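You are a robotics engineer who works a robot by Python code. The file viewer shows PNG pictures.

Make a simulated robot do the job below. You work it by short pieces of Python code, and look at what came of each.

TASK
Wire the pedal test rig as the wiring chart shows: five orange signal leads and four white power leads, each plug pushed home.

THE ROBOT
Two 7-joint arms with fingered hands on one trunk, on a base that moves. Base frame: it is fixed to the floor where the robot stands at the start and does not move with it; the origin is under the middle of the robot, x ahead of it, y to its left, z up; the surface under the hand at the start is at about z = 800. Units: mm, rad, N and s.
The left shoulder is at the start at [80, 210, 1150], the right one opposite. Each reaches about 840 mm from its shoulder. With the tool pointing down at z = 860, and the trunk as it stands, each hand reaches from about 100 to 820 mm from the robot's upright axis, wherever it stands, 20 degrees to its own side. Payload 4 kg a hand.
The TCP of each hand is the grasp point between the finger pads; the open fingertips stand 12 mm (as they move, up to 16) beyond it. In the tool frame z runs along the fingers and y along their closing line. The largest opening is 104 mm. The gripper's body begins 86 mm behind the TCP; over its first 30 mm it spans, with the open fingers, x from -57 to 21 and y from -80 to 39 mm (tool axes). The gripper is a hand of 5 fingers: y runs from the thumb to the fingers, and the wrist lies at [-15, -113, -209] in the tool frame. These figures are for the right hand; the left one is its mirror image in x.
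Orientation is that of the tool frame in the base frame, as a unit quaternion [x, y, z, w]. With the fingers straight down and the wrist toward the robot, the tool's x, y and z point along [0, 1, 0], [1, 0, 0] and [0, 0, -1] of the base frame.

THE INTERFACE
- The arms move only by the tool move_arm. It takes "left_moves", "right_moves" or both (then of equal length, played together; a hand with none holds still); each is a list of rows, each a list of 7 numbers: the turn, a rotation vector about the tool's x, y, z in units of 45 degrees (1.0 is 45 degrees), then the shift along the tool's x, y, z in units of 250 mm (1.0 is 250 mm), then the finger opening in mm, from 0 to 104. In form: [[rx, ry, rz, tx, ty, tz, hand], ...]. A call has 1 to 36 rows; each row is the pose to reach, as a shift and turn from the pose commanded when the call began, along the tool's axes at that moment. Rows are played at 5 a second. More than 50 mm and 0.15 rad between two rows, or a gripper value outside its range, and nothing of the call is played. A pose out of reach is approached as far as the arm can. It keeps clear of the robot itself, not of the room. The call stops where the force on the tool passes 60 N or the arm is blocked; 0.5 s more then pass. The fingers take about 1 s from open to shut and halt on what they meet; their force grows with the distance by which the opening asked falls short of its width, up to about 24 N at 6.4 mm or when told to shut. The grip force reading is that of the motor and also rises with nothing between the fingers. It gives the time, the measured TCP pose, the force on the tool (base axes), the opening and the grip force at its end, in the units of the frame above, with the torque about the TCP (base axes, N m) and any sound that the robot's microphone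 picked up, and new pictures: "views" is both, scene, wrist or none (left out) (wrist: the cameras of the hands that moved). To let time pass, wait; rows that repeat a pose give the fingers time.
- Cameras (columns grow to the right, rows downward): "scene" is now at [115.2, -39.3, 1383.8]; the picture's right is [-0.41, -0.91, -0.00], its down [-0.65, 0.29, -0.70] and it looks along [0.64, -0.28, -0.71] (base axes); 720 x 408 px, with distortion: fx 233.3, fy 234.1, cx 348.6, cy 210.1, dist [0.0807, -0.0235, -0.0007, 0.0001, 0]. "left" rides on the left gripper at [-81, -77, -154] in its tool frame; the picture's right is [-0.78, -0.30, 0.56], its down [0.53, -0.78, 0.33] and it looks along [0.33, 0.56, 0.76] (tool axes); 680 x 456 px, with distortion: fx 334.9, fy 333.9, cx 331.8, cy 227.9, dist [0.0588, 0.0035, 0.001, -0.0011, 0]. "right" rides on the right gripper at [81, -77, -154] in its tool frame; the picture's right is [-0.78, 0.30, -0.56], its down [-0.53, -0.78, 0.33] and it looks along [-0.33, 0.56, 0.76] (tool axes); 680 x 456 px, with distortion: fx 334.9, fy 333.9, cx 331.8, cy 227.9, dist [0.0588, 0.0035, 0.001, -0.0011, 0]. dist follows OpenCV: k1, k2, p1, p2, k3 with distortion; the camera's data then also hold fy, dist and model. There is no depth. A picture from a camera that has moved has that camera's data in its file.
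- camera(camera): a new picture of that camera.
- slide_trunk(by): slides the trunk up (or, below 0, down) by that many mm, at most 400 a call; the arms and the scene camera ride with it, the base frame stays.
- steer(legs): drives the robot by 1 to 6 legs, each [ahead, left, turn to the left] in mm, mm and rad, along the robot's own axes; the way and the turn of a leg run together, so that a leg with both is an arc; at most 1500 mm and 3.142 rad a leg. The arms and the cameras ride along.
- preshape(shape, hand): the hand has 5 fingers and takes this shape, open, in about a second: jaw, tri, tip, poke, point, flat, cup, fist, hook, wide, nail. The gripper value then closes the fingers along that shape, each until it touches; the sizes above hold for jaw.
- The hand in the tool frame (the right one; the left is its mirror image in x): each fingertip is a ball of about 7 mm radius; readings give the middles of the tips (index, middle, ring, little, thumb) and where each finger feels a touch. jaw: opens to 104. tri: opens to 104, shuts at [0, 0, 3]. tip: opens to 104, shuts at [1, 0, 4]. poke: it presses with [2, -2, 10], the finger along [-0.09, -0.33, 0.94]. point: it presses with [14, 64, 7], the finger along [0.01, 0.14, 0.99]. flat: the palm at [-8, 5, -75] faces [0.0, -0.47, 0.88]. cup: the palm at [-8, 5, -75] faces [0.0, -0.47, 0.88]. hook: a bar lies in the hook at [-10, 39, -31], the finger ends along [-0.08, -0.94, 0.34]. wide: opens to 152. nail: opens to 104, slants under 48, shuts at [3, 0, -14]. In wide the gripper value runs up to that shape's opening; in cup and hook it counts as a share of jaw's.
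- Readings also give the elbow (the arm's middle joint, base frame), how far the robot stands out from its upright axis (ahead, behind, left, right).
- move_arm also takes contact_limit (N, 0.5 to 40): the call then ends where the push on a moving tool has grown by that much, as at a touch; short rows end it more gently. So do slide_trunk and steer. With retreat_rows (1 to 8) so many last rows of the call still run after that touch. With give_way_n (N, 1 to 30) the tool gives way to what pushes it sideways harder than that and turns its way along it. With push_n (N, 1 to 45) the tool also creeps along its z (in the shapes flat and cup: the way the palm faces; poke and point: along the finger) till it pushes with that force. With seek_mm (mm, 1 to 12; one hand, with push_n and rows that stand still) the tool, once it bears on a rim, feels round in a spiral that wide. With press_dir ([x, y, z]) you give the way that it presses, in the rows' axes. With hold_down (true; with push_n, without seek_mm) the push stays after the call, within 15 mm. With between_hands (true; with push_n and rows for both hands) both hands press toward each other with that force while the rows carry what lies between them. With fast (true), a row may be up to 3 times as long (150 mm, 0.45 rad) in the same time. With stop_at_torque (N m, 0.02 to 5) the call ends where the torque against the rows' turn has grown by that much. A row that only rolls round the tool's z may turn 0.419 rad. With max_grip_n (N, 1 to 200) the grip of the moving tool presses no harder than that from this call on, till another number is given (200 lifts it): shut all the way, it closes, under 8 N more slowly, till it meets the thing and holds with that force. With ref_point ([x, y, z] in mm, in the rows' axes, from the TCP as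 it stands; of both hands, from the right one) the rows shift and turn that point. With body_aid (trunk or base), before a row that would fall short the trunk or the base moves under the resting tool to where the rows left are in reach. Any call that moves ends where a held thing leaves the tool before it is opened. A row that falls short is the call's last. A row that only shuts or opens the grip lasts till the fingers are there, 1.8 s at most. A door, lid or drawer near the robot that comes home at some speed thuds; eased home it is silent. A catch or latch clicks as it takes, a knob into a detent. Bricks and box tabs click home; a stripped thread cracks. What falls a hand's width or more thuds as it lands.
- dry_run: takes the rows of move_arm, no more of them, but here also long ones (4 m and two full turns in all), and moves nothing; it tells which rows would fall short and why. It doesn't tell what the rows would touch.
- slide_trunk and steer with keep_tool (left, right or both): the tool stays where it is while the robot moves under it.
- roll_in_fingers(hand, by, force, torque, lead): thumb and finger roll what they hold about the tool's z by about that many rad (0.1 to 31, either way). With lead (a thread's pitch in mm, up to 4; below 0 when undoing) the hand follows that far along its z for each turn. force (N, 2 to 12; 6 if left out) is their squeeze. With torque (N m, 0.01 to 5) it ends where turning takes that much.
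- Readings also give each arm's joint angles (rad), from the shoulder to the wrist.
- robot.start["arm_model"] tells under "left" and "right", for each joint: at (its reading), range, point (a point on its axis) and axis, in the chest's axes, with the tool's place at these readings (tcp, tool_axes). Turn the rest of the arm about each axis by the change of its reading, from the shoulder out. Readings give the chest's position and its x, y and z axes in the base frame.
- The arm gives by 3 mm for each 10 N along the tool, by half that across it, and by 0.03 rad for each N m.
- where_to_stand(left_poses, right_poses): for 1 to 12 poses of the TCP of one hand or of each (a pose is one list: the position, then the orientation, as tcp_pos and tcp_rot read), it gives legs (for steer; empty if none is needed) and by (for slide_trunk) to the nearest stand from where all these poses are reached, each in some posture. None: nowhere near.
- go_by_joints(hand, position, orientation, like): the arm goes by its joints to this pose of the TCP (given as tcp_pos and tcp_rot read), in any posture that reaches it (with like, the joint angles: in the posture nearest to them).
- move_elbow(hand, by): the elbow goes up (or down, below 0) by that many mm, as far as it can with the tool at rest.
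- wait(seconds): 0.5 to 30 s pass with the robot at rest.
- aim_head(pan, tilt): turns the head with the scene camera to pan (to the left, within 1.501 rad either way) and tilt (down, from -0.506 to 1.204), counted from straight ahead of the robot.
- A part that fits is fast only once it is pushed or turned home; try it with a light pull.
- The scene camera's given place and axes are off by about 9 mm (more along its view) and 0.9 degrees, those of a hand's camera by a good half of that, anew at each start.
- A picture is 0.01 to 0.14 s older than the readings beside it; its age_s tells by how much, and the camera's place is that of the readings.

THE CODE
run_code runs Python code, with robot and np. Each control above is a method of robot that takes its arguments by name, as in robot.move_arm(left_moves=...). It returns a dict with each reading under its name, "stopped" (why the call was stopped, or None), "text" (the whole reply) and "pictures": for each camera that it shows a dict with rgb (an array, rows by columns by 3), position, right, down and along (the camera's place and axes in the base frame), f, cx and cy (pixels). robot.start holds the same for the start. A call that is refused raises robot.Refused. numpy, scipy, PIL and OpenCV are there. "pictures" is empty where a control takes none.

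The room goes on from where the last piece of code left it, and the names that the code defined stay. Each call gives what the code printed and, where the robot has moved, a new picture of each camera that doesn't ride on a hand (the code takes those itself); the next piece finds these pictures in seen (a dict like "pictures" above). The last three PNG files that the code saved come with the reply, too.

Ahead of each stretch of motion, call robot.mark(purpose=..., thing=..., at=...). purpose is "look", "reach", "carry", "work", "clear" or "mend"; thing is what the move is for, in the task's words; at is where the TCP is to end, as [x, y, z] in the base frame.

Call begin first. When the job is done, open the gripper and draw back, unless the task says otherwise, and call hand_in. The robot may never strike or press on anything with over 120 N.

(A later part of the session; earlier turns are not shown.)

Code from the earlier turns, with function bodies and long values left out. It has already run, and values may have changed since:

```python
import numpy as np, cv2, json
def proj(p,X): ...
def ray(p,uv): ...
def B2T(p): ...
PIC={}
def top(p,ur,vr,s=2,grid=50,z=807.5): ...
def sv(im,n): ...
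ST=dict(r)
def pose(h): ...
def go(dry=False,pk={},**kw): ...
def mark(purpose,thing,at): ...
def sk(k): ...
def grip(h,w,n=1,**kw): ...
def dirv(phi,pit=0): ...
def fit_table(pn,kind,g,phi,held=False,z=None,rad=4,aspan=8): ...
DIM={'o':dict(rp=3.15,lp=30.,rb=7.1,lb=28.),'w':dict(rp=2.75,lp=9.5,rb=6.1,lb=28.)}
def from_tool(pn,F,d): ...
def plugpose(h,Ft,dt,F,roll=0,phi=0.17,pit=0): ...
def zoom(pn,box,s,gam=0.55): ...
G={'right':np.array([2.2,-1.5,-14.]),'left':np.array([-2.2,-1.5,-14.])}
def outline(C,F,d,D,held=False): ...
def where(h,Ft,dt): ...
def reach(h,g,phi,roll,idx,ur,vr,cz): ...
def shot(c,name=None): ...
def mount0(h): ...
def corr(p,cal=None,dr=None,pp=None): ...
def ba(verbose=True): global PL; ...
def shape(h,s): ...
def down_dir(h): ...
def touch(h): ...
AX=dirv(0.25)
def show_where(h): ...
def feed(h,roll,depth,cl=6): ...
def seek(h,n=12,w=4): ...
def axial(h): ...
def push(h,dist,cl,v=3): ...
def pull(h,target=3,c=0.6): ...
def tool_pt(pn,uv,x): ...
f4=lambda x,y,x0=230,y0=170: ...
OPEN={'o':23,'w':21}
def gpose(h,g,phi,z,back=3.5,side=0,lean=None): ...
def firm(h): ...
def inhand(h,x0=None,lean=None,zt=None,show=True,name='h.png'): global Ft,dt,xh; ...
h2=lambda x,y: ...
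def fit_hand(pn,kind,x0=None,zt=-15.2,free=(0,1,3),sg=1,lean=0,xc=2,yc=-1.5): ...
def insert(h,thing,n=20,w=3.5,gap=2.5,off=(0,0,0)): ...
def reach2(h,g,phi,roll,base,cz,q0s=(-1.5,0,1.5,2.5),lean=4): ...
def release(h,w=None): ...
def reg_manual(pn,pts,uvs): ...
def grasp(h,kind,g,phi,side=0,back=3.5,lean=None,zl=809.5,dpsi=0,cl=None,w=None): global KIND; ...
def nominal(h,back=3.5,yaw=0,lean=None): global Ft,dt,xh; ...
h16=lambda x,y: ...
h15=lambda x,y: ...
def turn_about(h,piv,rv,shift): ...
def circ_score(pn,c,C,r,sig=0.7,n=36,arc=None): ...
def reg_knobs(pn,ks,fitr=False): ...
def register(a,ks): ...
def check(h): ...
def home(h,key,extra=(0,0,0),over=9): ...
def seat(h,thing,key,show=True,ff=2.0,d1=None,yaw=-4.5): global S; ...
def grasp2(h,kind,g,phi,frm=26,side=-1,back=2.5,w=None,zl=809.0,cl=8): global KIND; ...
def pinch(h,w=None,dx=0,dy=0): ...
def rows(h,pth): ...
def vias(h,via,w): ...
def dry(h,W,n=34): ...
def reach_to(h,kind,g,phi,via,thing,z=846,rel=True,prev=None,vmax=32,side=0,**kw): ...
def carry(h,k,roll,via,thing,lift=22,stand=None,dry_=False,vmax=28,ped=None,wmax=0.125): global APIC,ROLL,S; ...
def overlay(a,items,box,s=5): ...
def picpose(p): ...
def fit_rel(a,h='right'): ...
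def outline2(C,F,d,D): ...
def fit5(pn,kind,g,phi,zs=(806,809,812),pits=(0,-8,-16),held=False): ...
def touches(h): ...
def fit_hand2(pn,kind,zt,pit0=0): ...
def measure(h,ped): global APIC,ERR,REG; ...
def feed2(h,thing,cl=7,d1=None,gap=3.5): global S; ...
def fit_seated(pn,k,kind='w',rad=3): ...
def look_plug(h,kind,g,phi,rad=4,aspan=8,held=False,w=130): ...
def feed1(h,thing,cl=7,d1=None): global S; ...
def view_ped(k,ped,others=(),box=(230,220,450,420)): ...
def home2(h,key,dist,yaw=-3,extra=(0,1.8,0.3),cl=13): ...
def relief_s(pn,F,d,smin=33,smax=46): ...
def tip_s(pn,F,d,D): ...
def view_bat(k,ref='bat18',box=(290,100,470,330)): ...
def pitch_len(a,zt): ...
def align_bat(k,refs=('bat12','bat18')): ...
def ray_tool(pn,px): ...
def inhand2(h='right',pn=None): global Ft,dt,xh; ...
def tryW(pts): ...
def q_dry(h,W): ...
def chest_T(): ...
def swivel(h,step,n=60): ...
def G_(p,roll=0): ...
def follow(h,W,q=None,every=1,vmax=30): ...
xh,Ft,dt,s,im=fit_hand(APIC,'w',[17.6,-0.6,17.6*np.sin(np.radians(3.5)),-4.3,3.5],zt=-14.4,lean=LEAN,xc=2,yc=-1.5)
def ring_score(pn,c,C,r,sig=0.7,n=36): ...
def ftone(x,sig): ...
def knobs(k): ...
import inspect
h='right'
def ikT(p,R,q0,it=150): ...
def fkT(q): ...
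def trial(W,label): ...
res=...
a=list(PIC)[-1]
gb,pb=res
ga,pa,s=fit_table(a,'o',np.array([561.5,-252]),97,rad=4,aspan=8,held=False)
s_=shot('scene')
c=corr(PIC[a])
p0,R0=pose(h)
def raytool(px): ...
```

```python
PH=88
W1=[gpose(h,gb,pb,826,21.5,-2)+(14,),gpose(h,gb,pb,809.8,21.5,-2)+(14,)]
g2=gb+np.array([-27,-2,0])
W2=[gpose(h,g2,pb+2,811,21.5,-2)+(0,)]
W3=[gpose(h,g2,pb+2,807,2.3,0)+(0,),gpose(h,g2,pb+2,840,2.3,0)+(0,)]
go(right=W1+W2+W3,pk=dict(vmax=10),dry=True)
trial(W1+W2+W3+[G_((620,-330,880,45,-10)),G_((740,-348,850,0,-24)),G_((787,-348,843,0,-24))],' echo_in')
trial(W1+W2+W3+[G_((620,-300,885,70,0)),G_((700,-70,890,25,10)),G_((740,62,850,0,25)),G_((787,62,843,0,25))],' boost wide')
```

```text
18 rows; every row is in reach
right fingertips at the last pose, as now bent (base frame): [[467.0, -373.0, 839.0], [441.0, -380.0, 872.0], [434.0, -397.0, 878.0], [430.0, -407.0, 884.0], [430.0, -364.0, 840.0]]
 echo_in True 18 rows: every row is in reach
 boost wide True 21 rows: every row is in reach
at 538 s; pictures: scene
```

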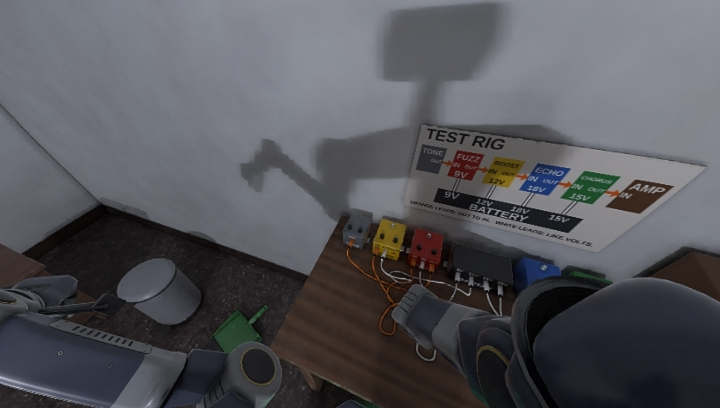

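```python
mark("reach","orange lead Boost OUT to Echo IN, first plug (its tail, to draw it clear of its twin)",W1[-1][0])
r=go(right=W1,pk=dict(vmax=10),contact_limit=5)
print(touch(h),np.array(ST['right_fingertips'])[[0,4]])
a=shot(h); sv(zoom(a,(260,170,460,380),5,0.7),'r.png')
```

```text
right t 540.6 G [ 538.87 -283.87  809.33] F [-0.11 -0.43  0.9 ] M [ 0.01  0.   -0.01] w 14.1 gf 0.0 q [0.372, 0.497, 2.363, 1.74, 0.239, -1.651, -1.888] stop None
   >> right joints allow a turn about the tool's z of: [0.524, -3.491]
[] [[  3.2  14.1 -14.5]
 [  2.5 -15.1 -15.4]]
at 541 s; pictures: scene, r.png
```

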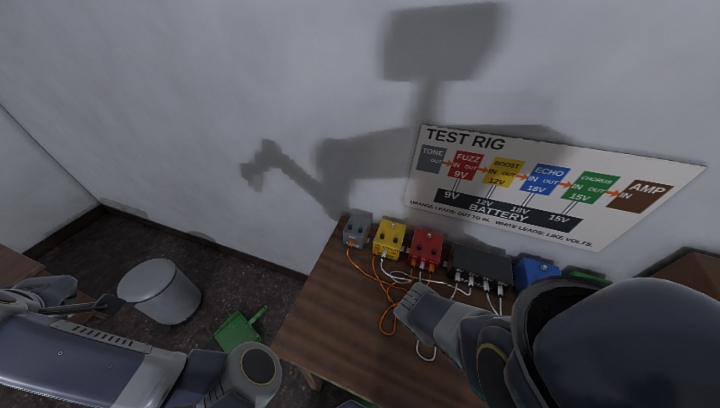

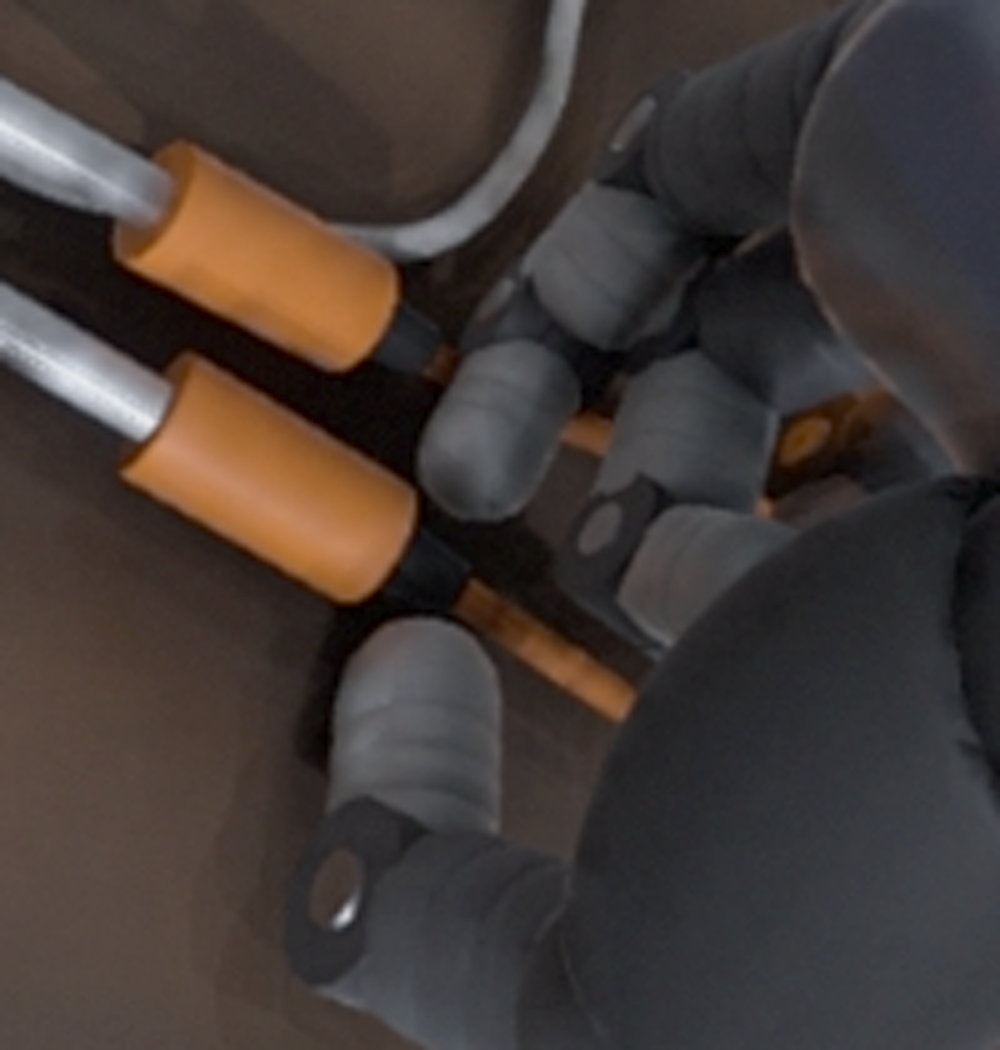

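```python
grip(h,0,1,max_grip_n=6); print(touch(h))
mark("carry","orange lead Boost OUT to Echo IN, first plug (drawn clear of its twin)",W2[-1][0])
r=go(right=W2,pk=dict(vmax=9)); print(touch(h))
a=shot(h); sv(zoom(a,(230,140,460,380),4,0.7),'r.png')
print(look_plug(h,'o',g2,pb+2,rad=8,aspan=20,w=160))
```

```text
right t 541.9 G [ 538.81 -284.09  809.53] F [ 0.68 -0.77  0.8 ] M [0.02 0.   0.01] w 2.3 gf 5.7 q [0.374, 0.497, 2.363, 1.74, 0.239, -1.653, -1.888] stop None
   >> left_mean force: [-0.04, 0.06, 0.02] | right_mean force: [0.16, -0.41, 0.79] | right_touch: [[4.7, 1.6, -13.1], -, -, -, [4.3, -4.8, -13.4]] | right joints allow a turn about the tool's z of: [0.524, -3.491]
   tips [[5.0, 5.8, -14.2], [2.8, -11.6, -15.9]]
['right_touch: [[4.7, 1.6, -13.1], -, -, -, [4.3, -4.8, -13.4]]']
right t 543.5 G [ 510.11 -285.09  810.21] F [0. 0. 0.] M [-0.01 -0.04  0.02] w 2.2 gf 5.7 q [0.396, 0.426, 2.396, 1.73, 0.291, -1.731, -1.937] stop None
   >> right_touch: [[5.2, 1.0, -12.7], -, -, -, [4.3, -4.9, -13.8]] | right joints allow a turn about the tool's z of: [0.524, -3.491]
['right_touch: [[5.2, 1.0, -12.7], -, -, -, [4.3, -4.9, -13.8]]']
right182 plug [ 508.8  -261.45  806.8 ] phi 93.9 score 0.52 off [-0.76 -0.64 -0.  ]
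(array([ 508.8 , -261.45,  806.8 ]), np.float64(93.9483760751836))
at 544 s; pictures: scene, r.png, a.png
```

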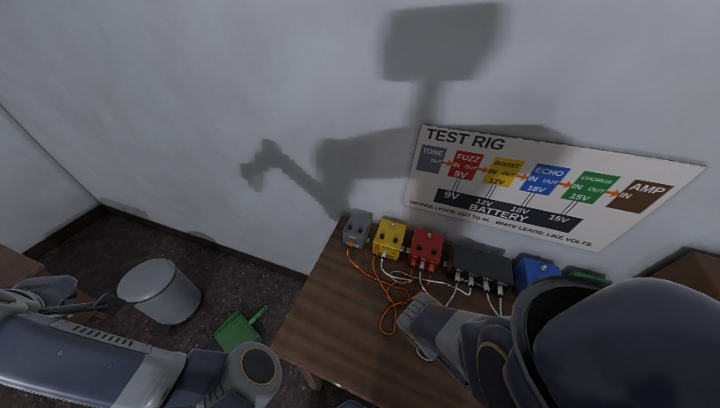

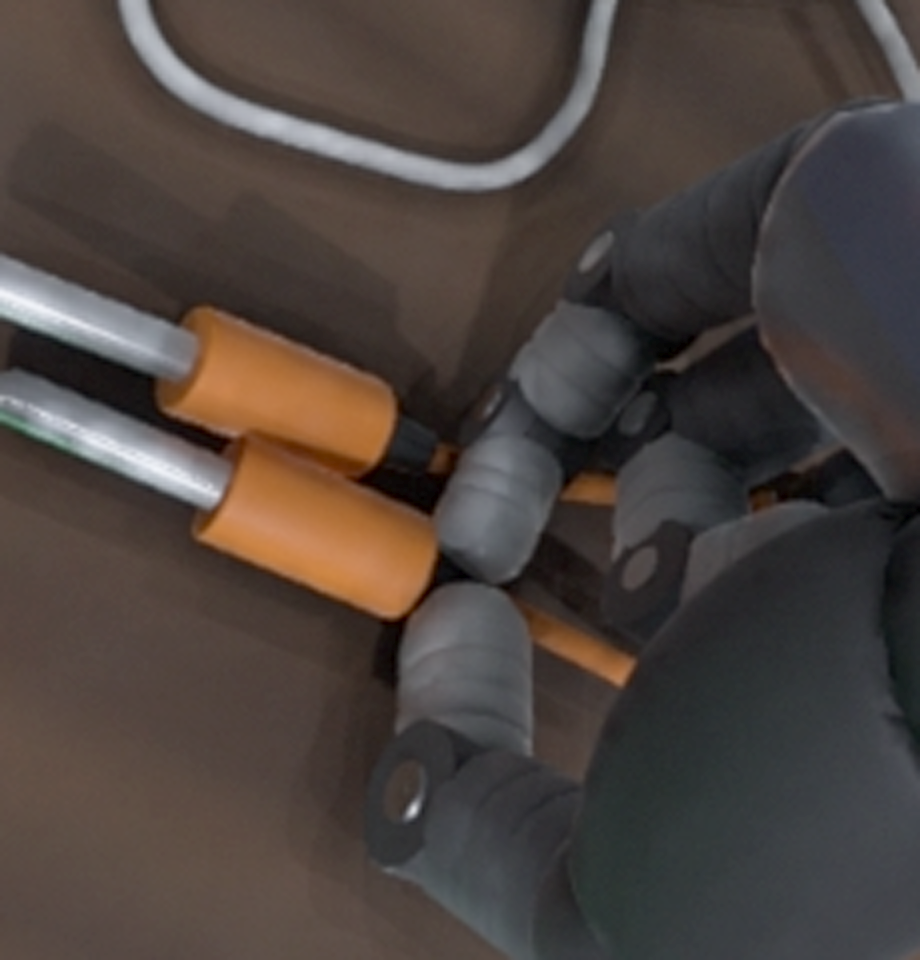

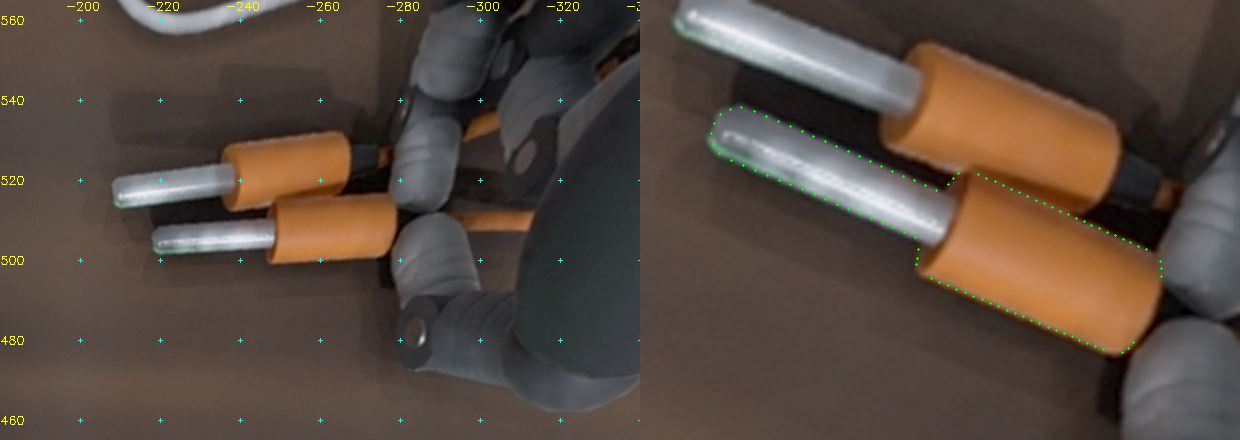

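```python
p0,R0=pose(h)
for sh in [(-33,0),(-33,-15),(-30,-30)]:
    s_=np.array([sh[0],sh[1],0.])
    W2=[(p0+[0,0,9],R0,0),(p0+s_*0.6+[0,0,10],R0,0),(p0+s_+[0,0,-1],R0,0)]
    g2=np.array([508.8,-261.5,806.8])+s_
    W3=[gpose(h,g2,94,807,2.3,0)+(0,),gpose(h,g2,94,840,2.3,0)+(0,)]
    print(sh); go(right=W2+W3,pk=dict(vmax=10),dry=True)
    trial(W2+W3+[G_((600,-330,880,55,-10)),G_((740,-348,850,0,-24)),G_((787,-348,843,0,-24))],' echo_in')
    trial(W2+W3+[G_((620,-300,885,70,0)),G_((700,-70,890,25,10)),G_((740,62,850,0,25)),G_((787,62,843,0,25))],' boost wide')
```

```text
(-33, 0)
14 rows; every row is in reach
right fingertips at the last pose, as now bent (base frame): [[418.0, -355.0, 840.0], [407.0, -370.0, 884.0], [403.0, -387.0, 890.0], [399.0, -399.0, 894.0], [401.0, -355.0, 842.0]]
 echo_in True 18 rows: every row is in reach
 boost wide True 23 rows: every row is in reach
(-33, -15)
14 rows; every row is in reach
right fingertips at the last pose, as now bent (base frame): [[415.0, -370.0, 840.0], [404.0, -385.0, 884.0], [400.0, -402.0, 890.0], [396.0, -414.0, 894.0], [398.0, -370.0, 842.0]]
 echo_in True 18 rows: every row is in reach
 boost wide True 23 rows: every row is in reach
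(-30, -30)
15 rows; every row is in reach
right fingertips at the last pose, as now bent (base frame): [[414.0, -385.0, 840.0], [403.0, -400.0, 884.0], [400.0, -417.0, 890.0], [396.0, -429.0, 894.0], [397.0, -385.0, 842.0]]
 echo_in True 18 rows: every row is in reach
 boost wide True 23 rows: every row is in reach
at 544 s; pictures: scene
```

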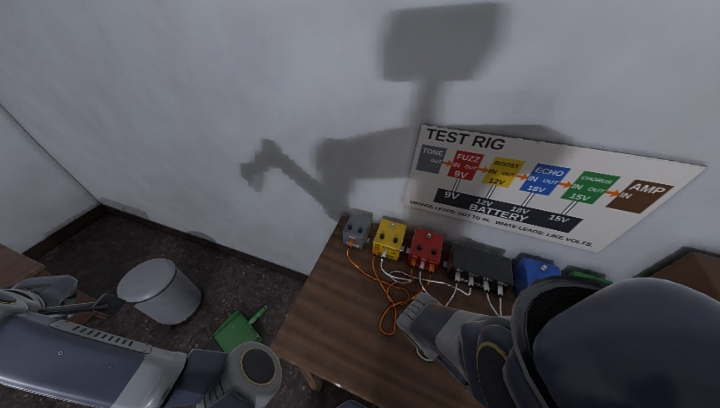

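```python
s_=np.array([-36,-6,0.])
W2=[(p0+[0,0,9],R0,0),(p0+s_*0.6+[0,0,10],R0,0),(p0+s_+[0,0,-0.5],R0,0)]
mark("mend","orange lead Boost OUT to Echo IN, first plug (lifted clear of its twin, which came along)",W2[-1][0])
r=go(right=W2,pk=dict(vmax=9)); print(touch(h))
g2=np.array([508.8,-261.5,806.8])+s_
res=look_plug(h,'o',g2,94,rad=8,aspan=20,w=160); print(res)
a=list(PIC)[-1]; sv(zoom(a,(200,100,460,380),3,0.7),'r.png')
```

```text
right t 545.6 G [ 474.24 -291.13  809.42] F [0.38 0.59 1.2 ] M [ 0.   -0.01  0.02] w 2.3 gf 5.1 q [0.435, 0.34, 2.423, 1.703, 0.339, -1.791, -1.974] stop None
   >> right_touch: [[5.0, 0.2, -13.6], -, -, -, [4.1, -4.8, -12.5]] | right joints allow a turn about the tool's z of: [0.524, -3.316]
['right_touch: [[5.0, 0.2, -13.6], -, -, -, [4.1, -4.8, -12.5]]']
right183 plug [ 473.31 -267.76  806.8 ] phi 93.7 score 0.57 off [-0.07 -1.32  0.  ]
(array([ 473.31, -267.76,  806.8 ]), np.float64(93.69967229532405))
at 546 s; pictures: scene, a.png, r.png
```

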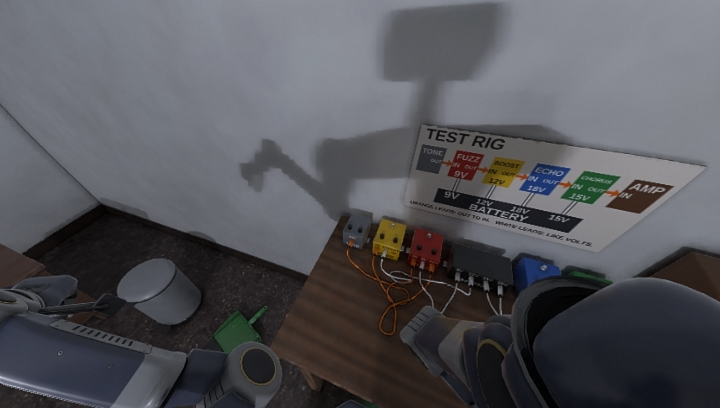

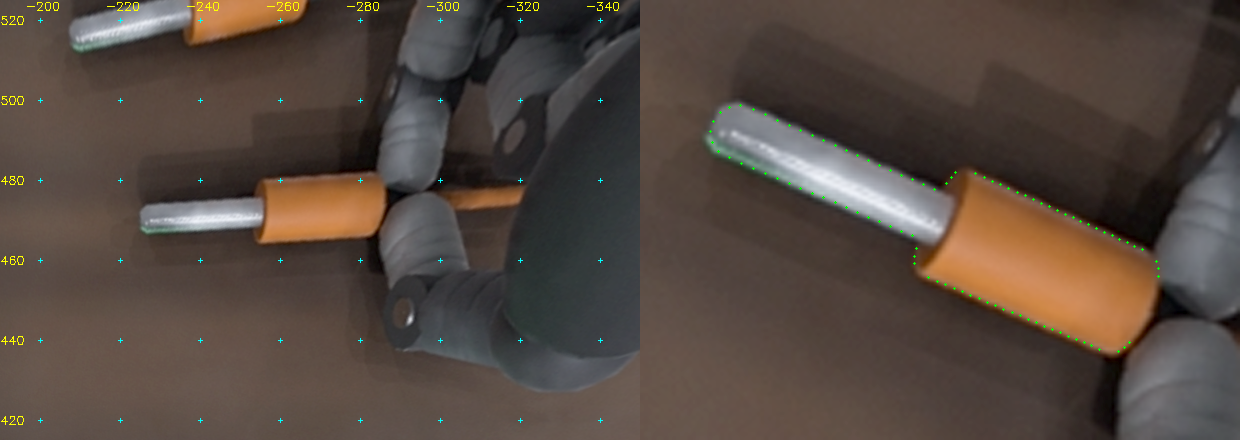

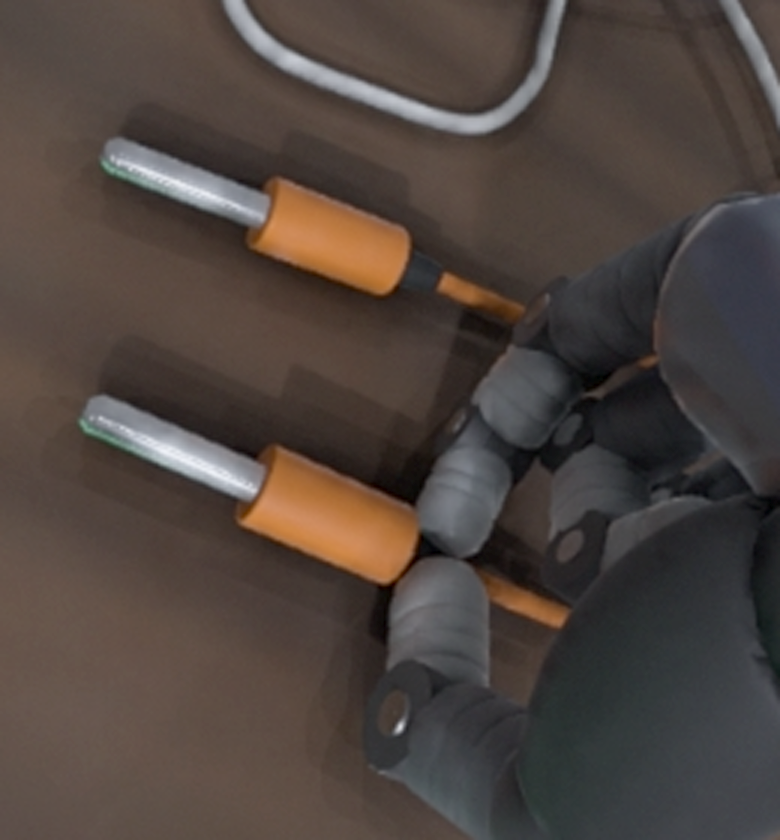

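```python
mark("reach","orange lead Boost OUT to Echo IN, first plug",gpose(h,res[0],res[1],807,2.3)[0])
grip(h,21)
res=look_plug(h,'o',res[0],res[1],rad=6,aspan=12,w=160); print(res)
```

```text
right t 546.9 G [ 474.37 -290.95  809.41] F [-0.44  0.62  0.3 ] M [-0.02 -0.02 -0.01] w 21.7 gf 0.1 q [0.433, 0.34, 2.423, 1.703, 0.339, -1.791, -1.974] stop None
   >> left_mean force: [0.28, -0.11, 0.2] | right_mean force: [0.04, -0.03, -0.06] | right joints allow a turn about the tool's z of: [0.524, -3.316]
   tips [[3.3, 18.2, -14.4], [3.0, -17.4, -14.7]]
right184 plug [ 474.69 -267.65  806.8 ] phi 95.8 score 0.57 off [-0.06 -1.38  0.  ]
(array([ 474.69, -267.65,  806.8 ]), np.float64(95.75439893403714))
at 547 s; pictures: scene, a.png
```

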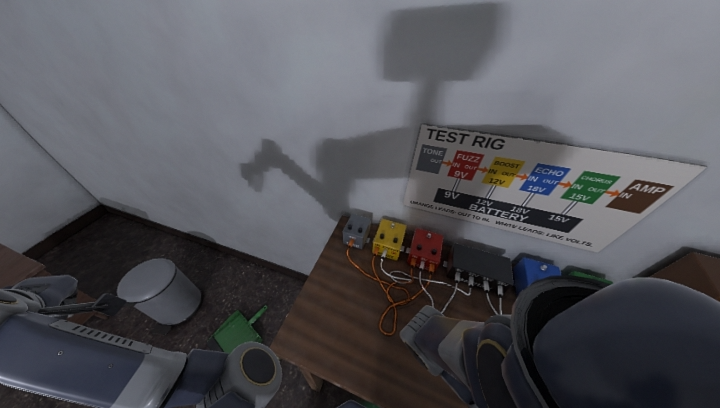

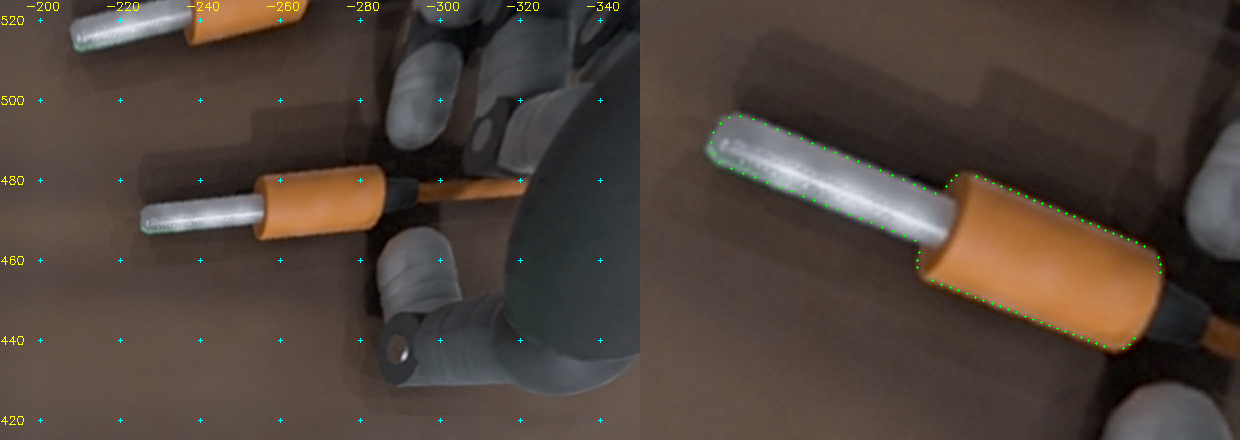

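```python
g,ph=res; KIND='o'
r=go(right=[gpose(h,g,ph,809.5,2.3,-0.5)+(21,)],pk=dict(vmax=9),contact_limit=6)
ok=pinch(h,21); print(ok)
firm(h); a,im=inhand2(); sv(im,'a.png')
```

```text
right t 548.3 G [ 474.73 -269.75  809.43] F [-0.27 -0.16  0.6 ] M [ 0.02 -0.03  0.02] w 21.7 gf 0.0 q [0.452, 0.38, 2.423, 1.721, 0.244, -1.857, -2.126] stop None
   >> right joints allow a turn about the tool's z of: [0.524, -0.524]
right t 550.8 G [ 474.34 -269.56  807.43] F [0. 0. 3.] M [ 0.02 -0.01  0.  ] w 9.3 gf 8.2 q [0.452, 0.38, 2.424, 1.712, 0.246, -1.85, -2.128] stop None
    ['right_touch: [[4.4, 7.1, -12.7], -, -, -, [3.2, -8.3, -14.7]]'] [[4.0, 10.9, -14.1], [4.2, -12.8, -16.6]]
True
right t 551.6 G [ 474.57 -269.68  807.03] F [ 1.22 -1.37  3.1 ] M [ 0.02 -0.05 -0.01] w 8.3 gf 23.5 q [0.452, 0.38, 2.424, 1.71, 0.246, -1.848, -2.128] stop None
    ['right_touch: [[4.4, 7.1, -14.5], -, -, -, [3.3, -8.5, -16.4]]'] [[3.4, 9.9, -14.1], [2.2, -12.6, -16.4]]
right185 in hand [16.67 -0.59  0.   -5.41  0.  ] L 38.6+29.6 pl -0.6 zt -15.5 score 0.56 tip yaw -3.1 y at pinch -0.5, touch -0.7
at 552 s; pictures: scene, a.png
```

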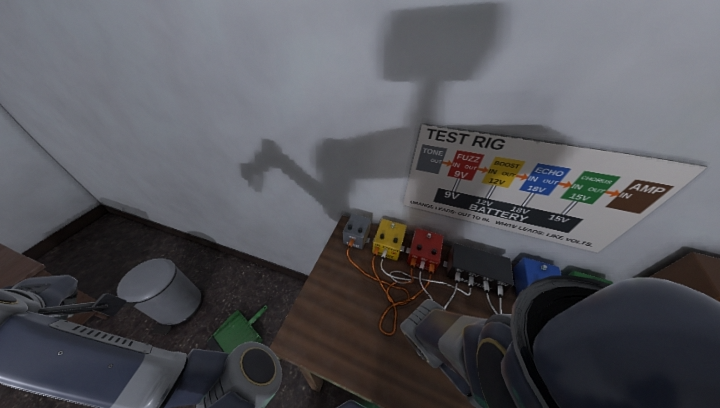

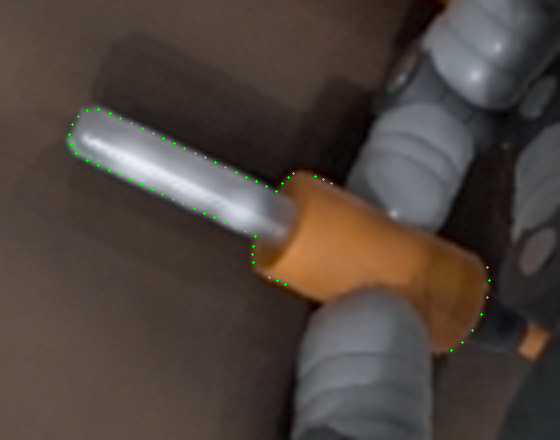

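```python
via=[(560,-300,865,70,0),(660,-340,865,25,-14)]
p0,R0=pose(h); ROLL=-24; S=sk('echo_in')
W=[(p0+[0,0,22],R0,0)]+[plugpose(h,Ft,dt,v[:3],v[4],v[3])+(0,) for v in via]+[plugpose(h,Ft,dt,S-AX*42+[0,0,0.5],ROLL)+(0,)]
r=go(right=W,pk=dict(vmax=26,wmax=0.12),dry=True)
if 'every row is in reach' in r['text']:
    print(carry('right','echo_in',-24,via,'orange plug to Echo IN',ped=['echo_v'],stand=42,vmax=26,wmax=0.12))
```

```text
19 rows; every row is in reach
right fingertips at the last pose, as now bent (base frame): [[654.0, -507.0, 845.0], [647.0, -475.0, 879.0], [631.0, -466.0, 883.0], [620.0, -459.0, 885.0], [659.0, -486.0, 837.0]]
19 rows to play
17 rows: every row is in reach
right fingertips at the last pose, as now bent (base frame): [[703.0, -517.0, 845.0], [696.0, -485.0, 878.0], [680.0, -476.0, 882.0], [669.0, -469.0, 885.0], [708.0, -496.0, 837.0]]
right t 556.0 G [ 744.79 -347.    840.21] F [-0.49 -0.11 -1.6 ] M [-0.01  0.02  0.  ] w 7.0 gf 23.9 q [0.031, 0.757, 1.887, 1.272, 1.04, 0.654, -1.382] stop None
   >> right_touch: [[3.6, 5.8, -12.5], -, -, -, [3.3, -7.9, -15.0]] | right joints allow a turn about the tool's z of: [4.363, -4.014]
right186 in hand [16.38 -0.08  0.   -4.21  0.  ] L 38.7+30.3 pl 1.0 zt -14.5 score 0.30 tip yaw -4.7 y at pinch -0.4, touch -1.1
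   F-S [-43.15   0.55  -1.52] yaw -0.6 pitch 0.6
   reg [0.62 0.76 0.28] score 0.23 2 knobs
   camera-reading [ 1.3  -0.43  0.97] ERR [-0.69  1.19 -0.69]
True
at 556 s; pictures: scene, r.png
```

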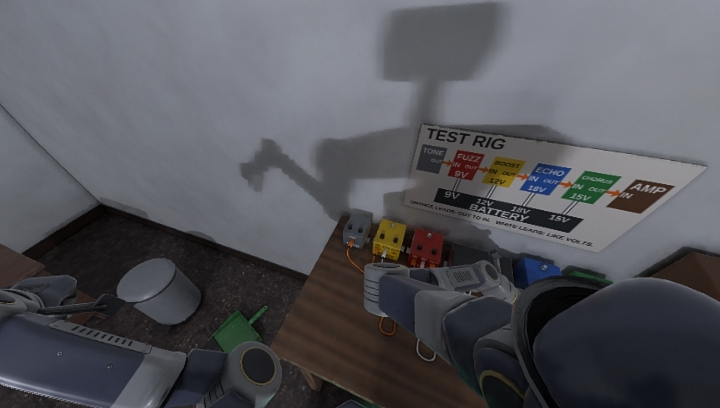

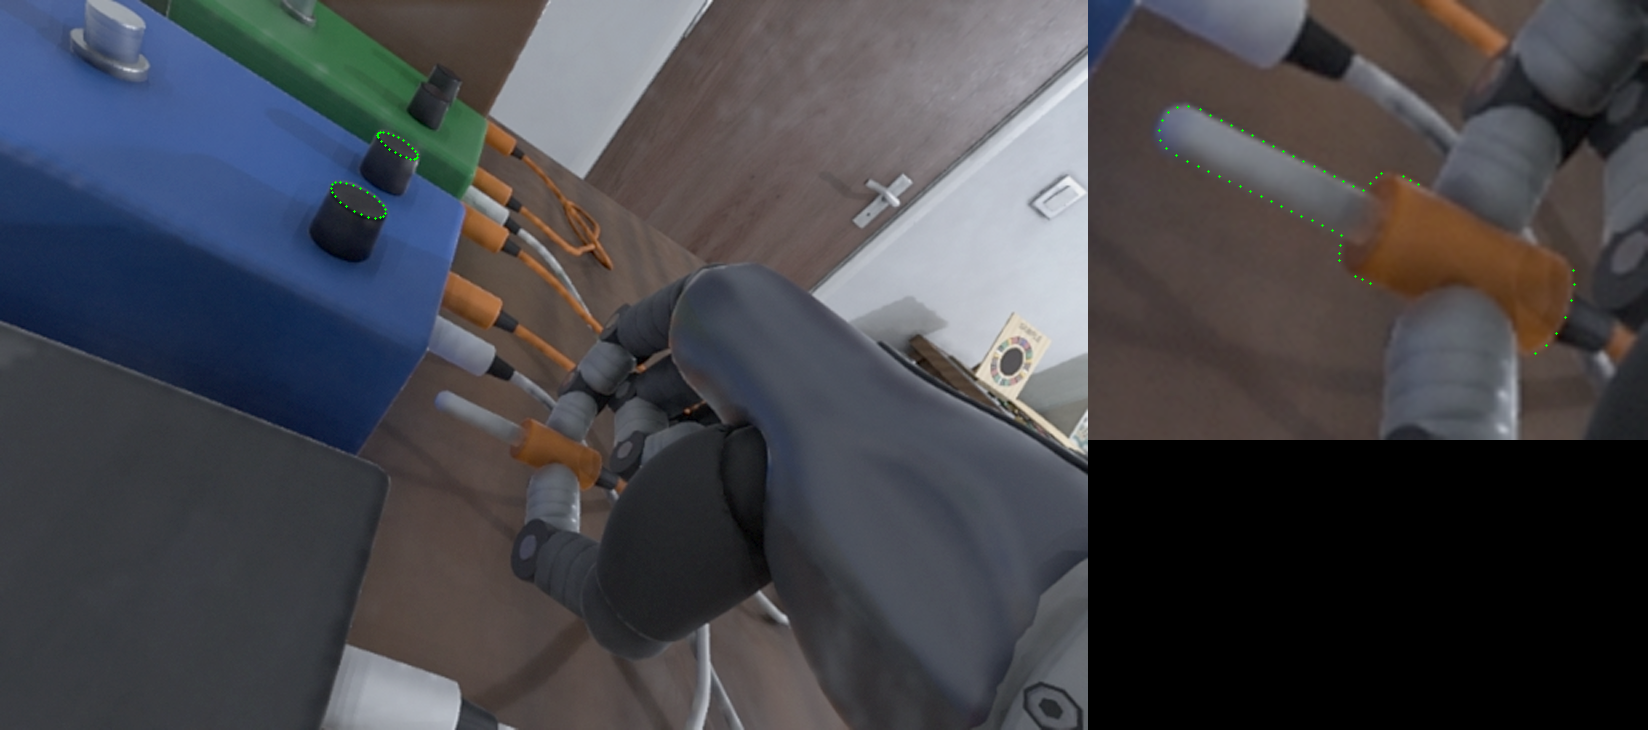

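```python
ERR=np.array([0,1.0,0.4])
depth,r=feed1('right','orange plug into Echo IN',cl=8)
view_ped('echo_in',['echo_v'],['echo_v','echo_out'],(230,150,450,400))
```

```text
right t 558.5 G [ 774.01 -347.84  842.94] F [-3.57  1.38 -0.1 ] M [-0.02 -0.06  0.07] w 7.0 gf 23.6 q [0.131, 0.782, 1.794, 1.171, 0.997, 0.703, -1.377] stop None
   >> right_touch: [[3.5, 6.3, -14.0], -, -, -, [2.2, -7.7, -15.9]] | right joints allow a turn about the tool's z of: [4.538, -4.014]
   F-S [-13.9   -1.2    0.61] yaw -0.2 pitch -0.1
   depth 15.6
   reg [0.47 2.8  0.3 ] score 0.25 2 knobs
   F-S by picture [-13.78  -4.93  -1.56]
at 559 s; pictures: scene, a.png
```

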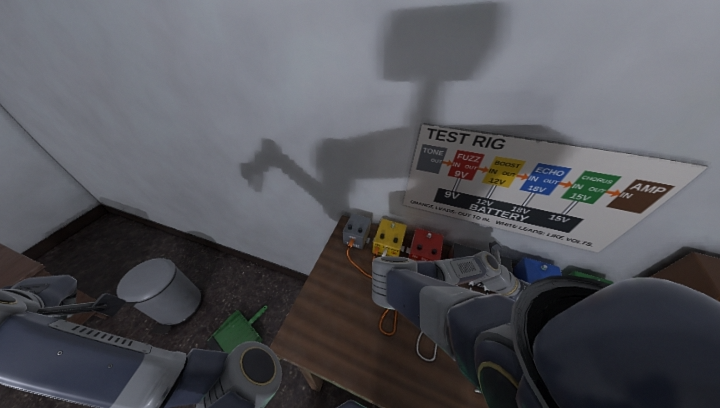

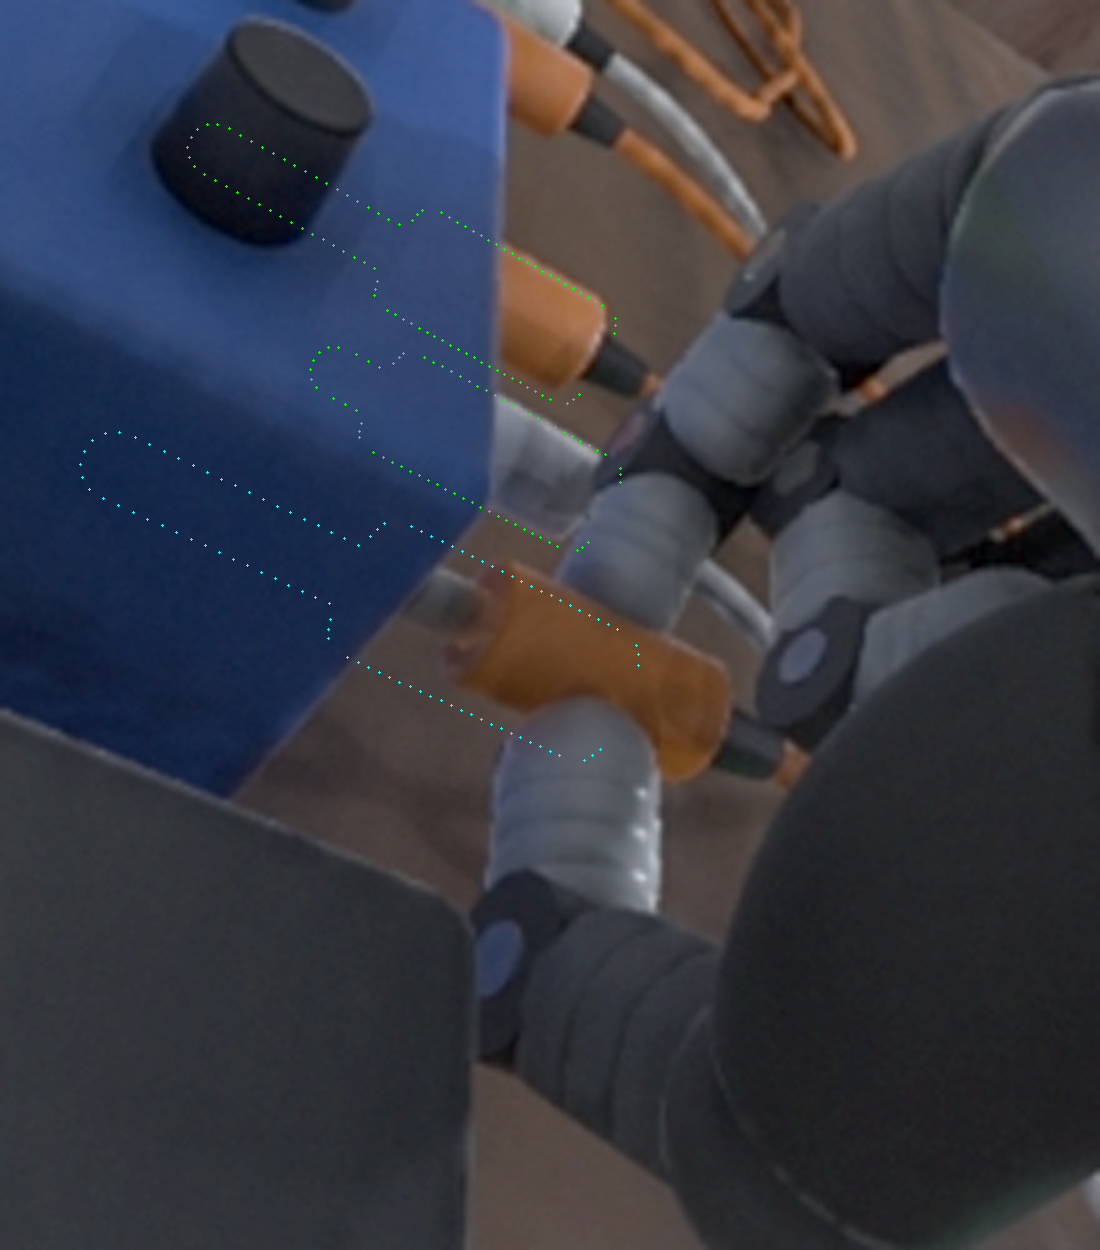

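```python
sn=home2('right','echo_in',24,yaw=-3.5,extra=(0,1.3,0.2),cl=17)
view_ped('echo_in',['echo_v'],['echo_v','echo_out'],(230,150,450,400))
```

```text
right t 560.5 G [ 788.83 -347.67  840.89] F [-16.61   2.04  -0.1 ] M [-0.04 -0.23  0.13] w 6.8 gf 24.3 q [0.237, 0.805, 1.7, 1.031, 0.937, 0.834, -1.295] stop None
   >> right_touch: [[3.5, 6.3, -13.2], -, -, -, [2.0, -8.4, -16.5]] | right joints allow a turn about the tool's z of: [4.363, -4.363] | heard: snap
   F-S [ 0.82 -2.11 -1.52] yaw -4.1 pitch -0.4
SNAP
right t 561.9 G [ 787.81 -347.66  840.61] F [ 1.28 -3.1  -0.5 ] M [0.06 0.02 0.09] w 6.6 gf 24.0 q [0.201, 0.803, 1.728, 1.075, 0.953, 0.803, -1.314] stop None
   >> right_touch: [[3.2, 6.2, -13.2], -, -, -, [4.1, -8.1, -14.7]] | right joints allow a turn about the tool's z of: [4.363, -4.189]
   F-S [-0.18 -1.93 -1.78] yaw -3.5 pitch -0.3
   pull 1.3 N
   reg [-0.65  1.84 -0.27] score 0.23 2 knobs
   F-S by picture [ 0.46 -1.36 -0.45]
at 562 s; pictures: scene, a.png
```

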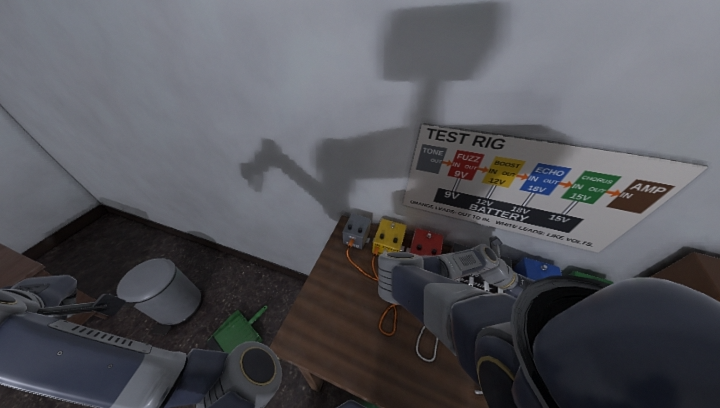

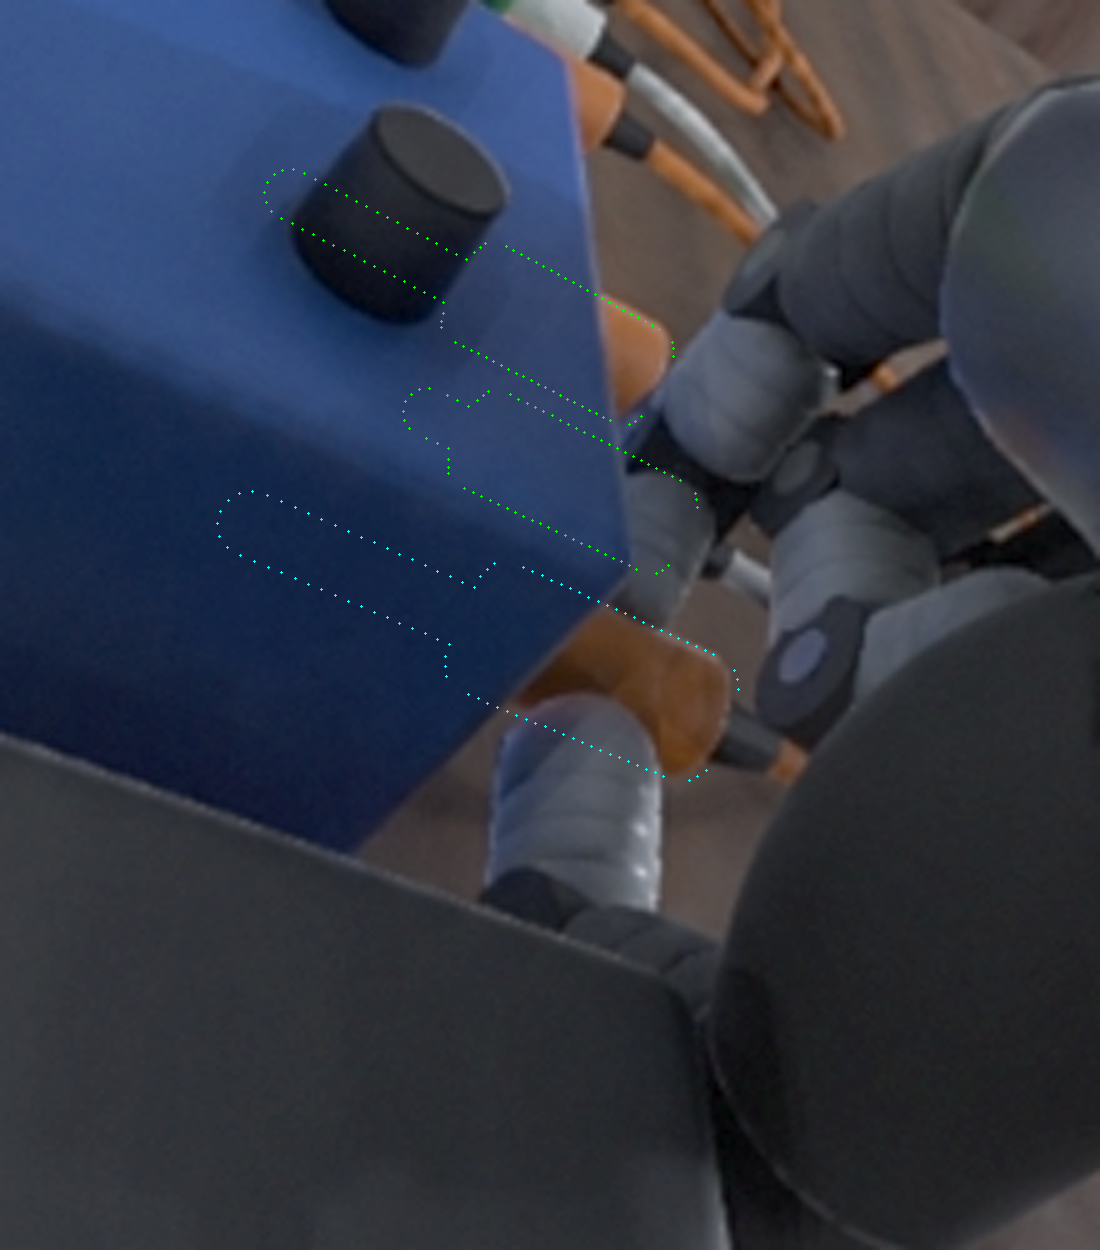

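```python
p0,R0=pose(h); up=[(p0-R0[:,2]*22-AX*6,R0,20)]
for nm,via in [('a',[(730,-335,880,10,-14),(620,-310,880,60,0)]),('b',[(730,-335,880,10,-14),(610,-280,875,70,0)])]:
    W=up+vias(h,via,OPEN['o'])+[gpose(h,(523,-252),98,850,2.5)+(OPEN['o'],)]
    print(nm); r=go(right=W,pk=dict(vmax=32),dry=True)
    W2=W+[gpose(h,(523,-252),98,806)+(0,),gpose(h,(523,-252),98,850)+(0,)]
    trial(W2+[G_((620,-300,885,70,0)),G_((700,-70,890,25,10)),G_((740,62,850,0,25)),G_((787,62,843,0,25))],' boost wide')
    trial(W2+[G_((620,-260,885,55,0)),G_((700,-70,890,15,10)),G_((740,62,850,0,25)),G_((787,62,843,0,25))],' boost mid')
```

```text
a
17 rows; every row is in reach
right fingertips at the last pose, as now bent (base frame): [[467.0, -355.0, 851.0], [454.0, -370.0, 895.0], [451.0, -387.0, 899.0], [449.0, -399.0, 904.0], [446.0, -355.0, 852.0]]
 boost wide True 37 rows: every row is in reach
 boost mid True 39 rows: every row is in reach
b
17 rows; every row is in reach
right fingertips at the last pose, as now bent (base frame): [[467.0, -355.0, 851.0], [454.0, -370.0, 895.0], [451.0, -387.0, 899.0], [449.0, -399.0, 904.0], [446.0, -355.0, 852.0]]
 boost wide True 37 rows: every row is in reach
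 boost mid True 39 rows: every row is in reach
at 562 s; pictures: scene
```

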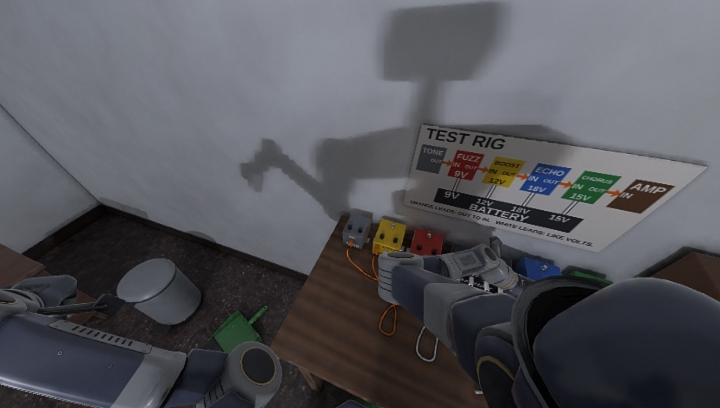

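```python
via=[(730,-335,880,10,-14),(610,-290,878,68,0)]
res=reach_to('right','o',(523,-252),98,via,'orange lead Boost OUT to Echo IN, second plug',z=852,prev='plug in Echo IN',vmax=32,rad=10,aspan=16,w=200,side=0)
print(res); a=list(PIC)[-1]; sv(zoom(a,(0,0,680,456),2,0.7),'r.png')
```

```text
18 rows: every row is in reach
right fingertips at the last pose, as now bent (base frame): [[467.0, -356.0, 807.0], [454.0, -371.0, 851.0], [451.0, -388.0, 855.0], [449.0, -400.0, 860.0], [446.0, -356.0, 808.0]]
right t 563.6 G [ 784.91 -344.3   842.61] F [-0.94  0.1   0.7 ] M [0.03 0.02 0.01] w 20.6 gf 0.0 q [0.197, 0.803, 1.731, 1.079, 0.953, 0.806, -1.314] stop None
   >> left_mean force: [-0.19, -0.18, 0.23] | right_mean force: [0.2, -0.81, 0.03] | right joints allow a turn about the tool's z of: [4.363, -4.189]
   tips [[3.1, 17.5, -14.0], [2.6, -17.8, -15.1]]
right t 567.6 G [ 523.92 -255.21  852.12] F [ 0.5 -0.4  0. ] M [0.04 0.01 0.  ] w 23.3 gf 0.2 q [0.696, 0.714, 2.288, 1.89, -0.113, -1.911, -2.314] stop None
   >> right joints allow a turn about the tool's z of: [0.524, -0.698]
right189 plug [ 525.99 -249.36  806.8 ] phi 107.5 score 0.56 off [ 0.1  -2.05  0.  ]
(array([ 525.99, -249.36,  806.8 ]), np.float64(107.54952025084033))
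at 568 s; pictures: scene, a.png, r.png
```

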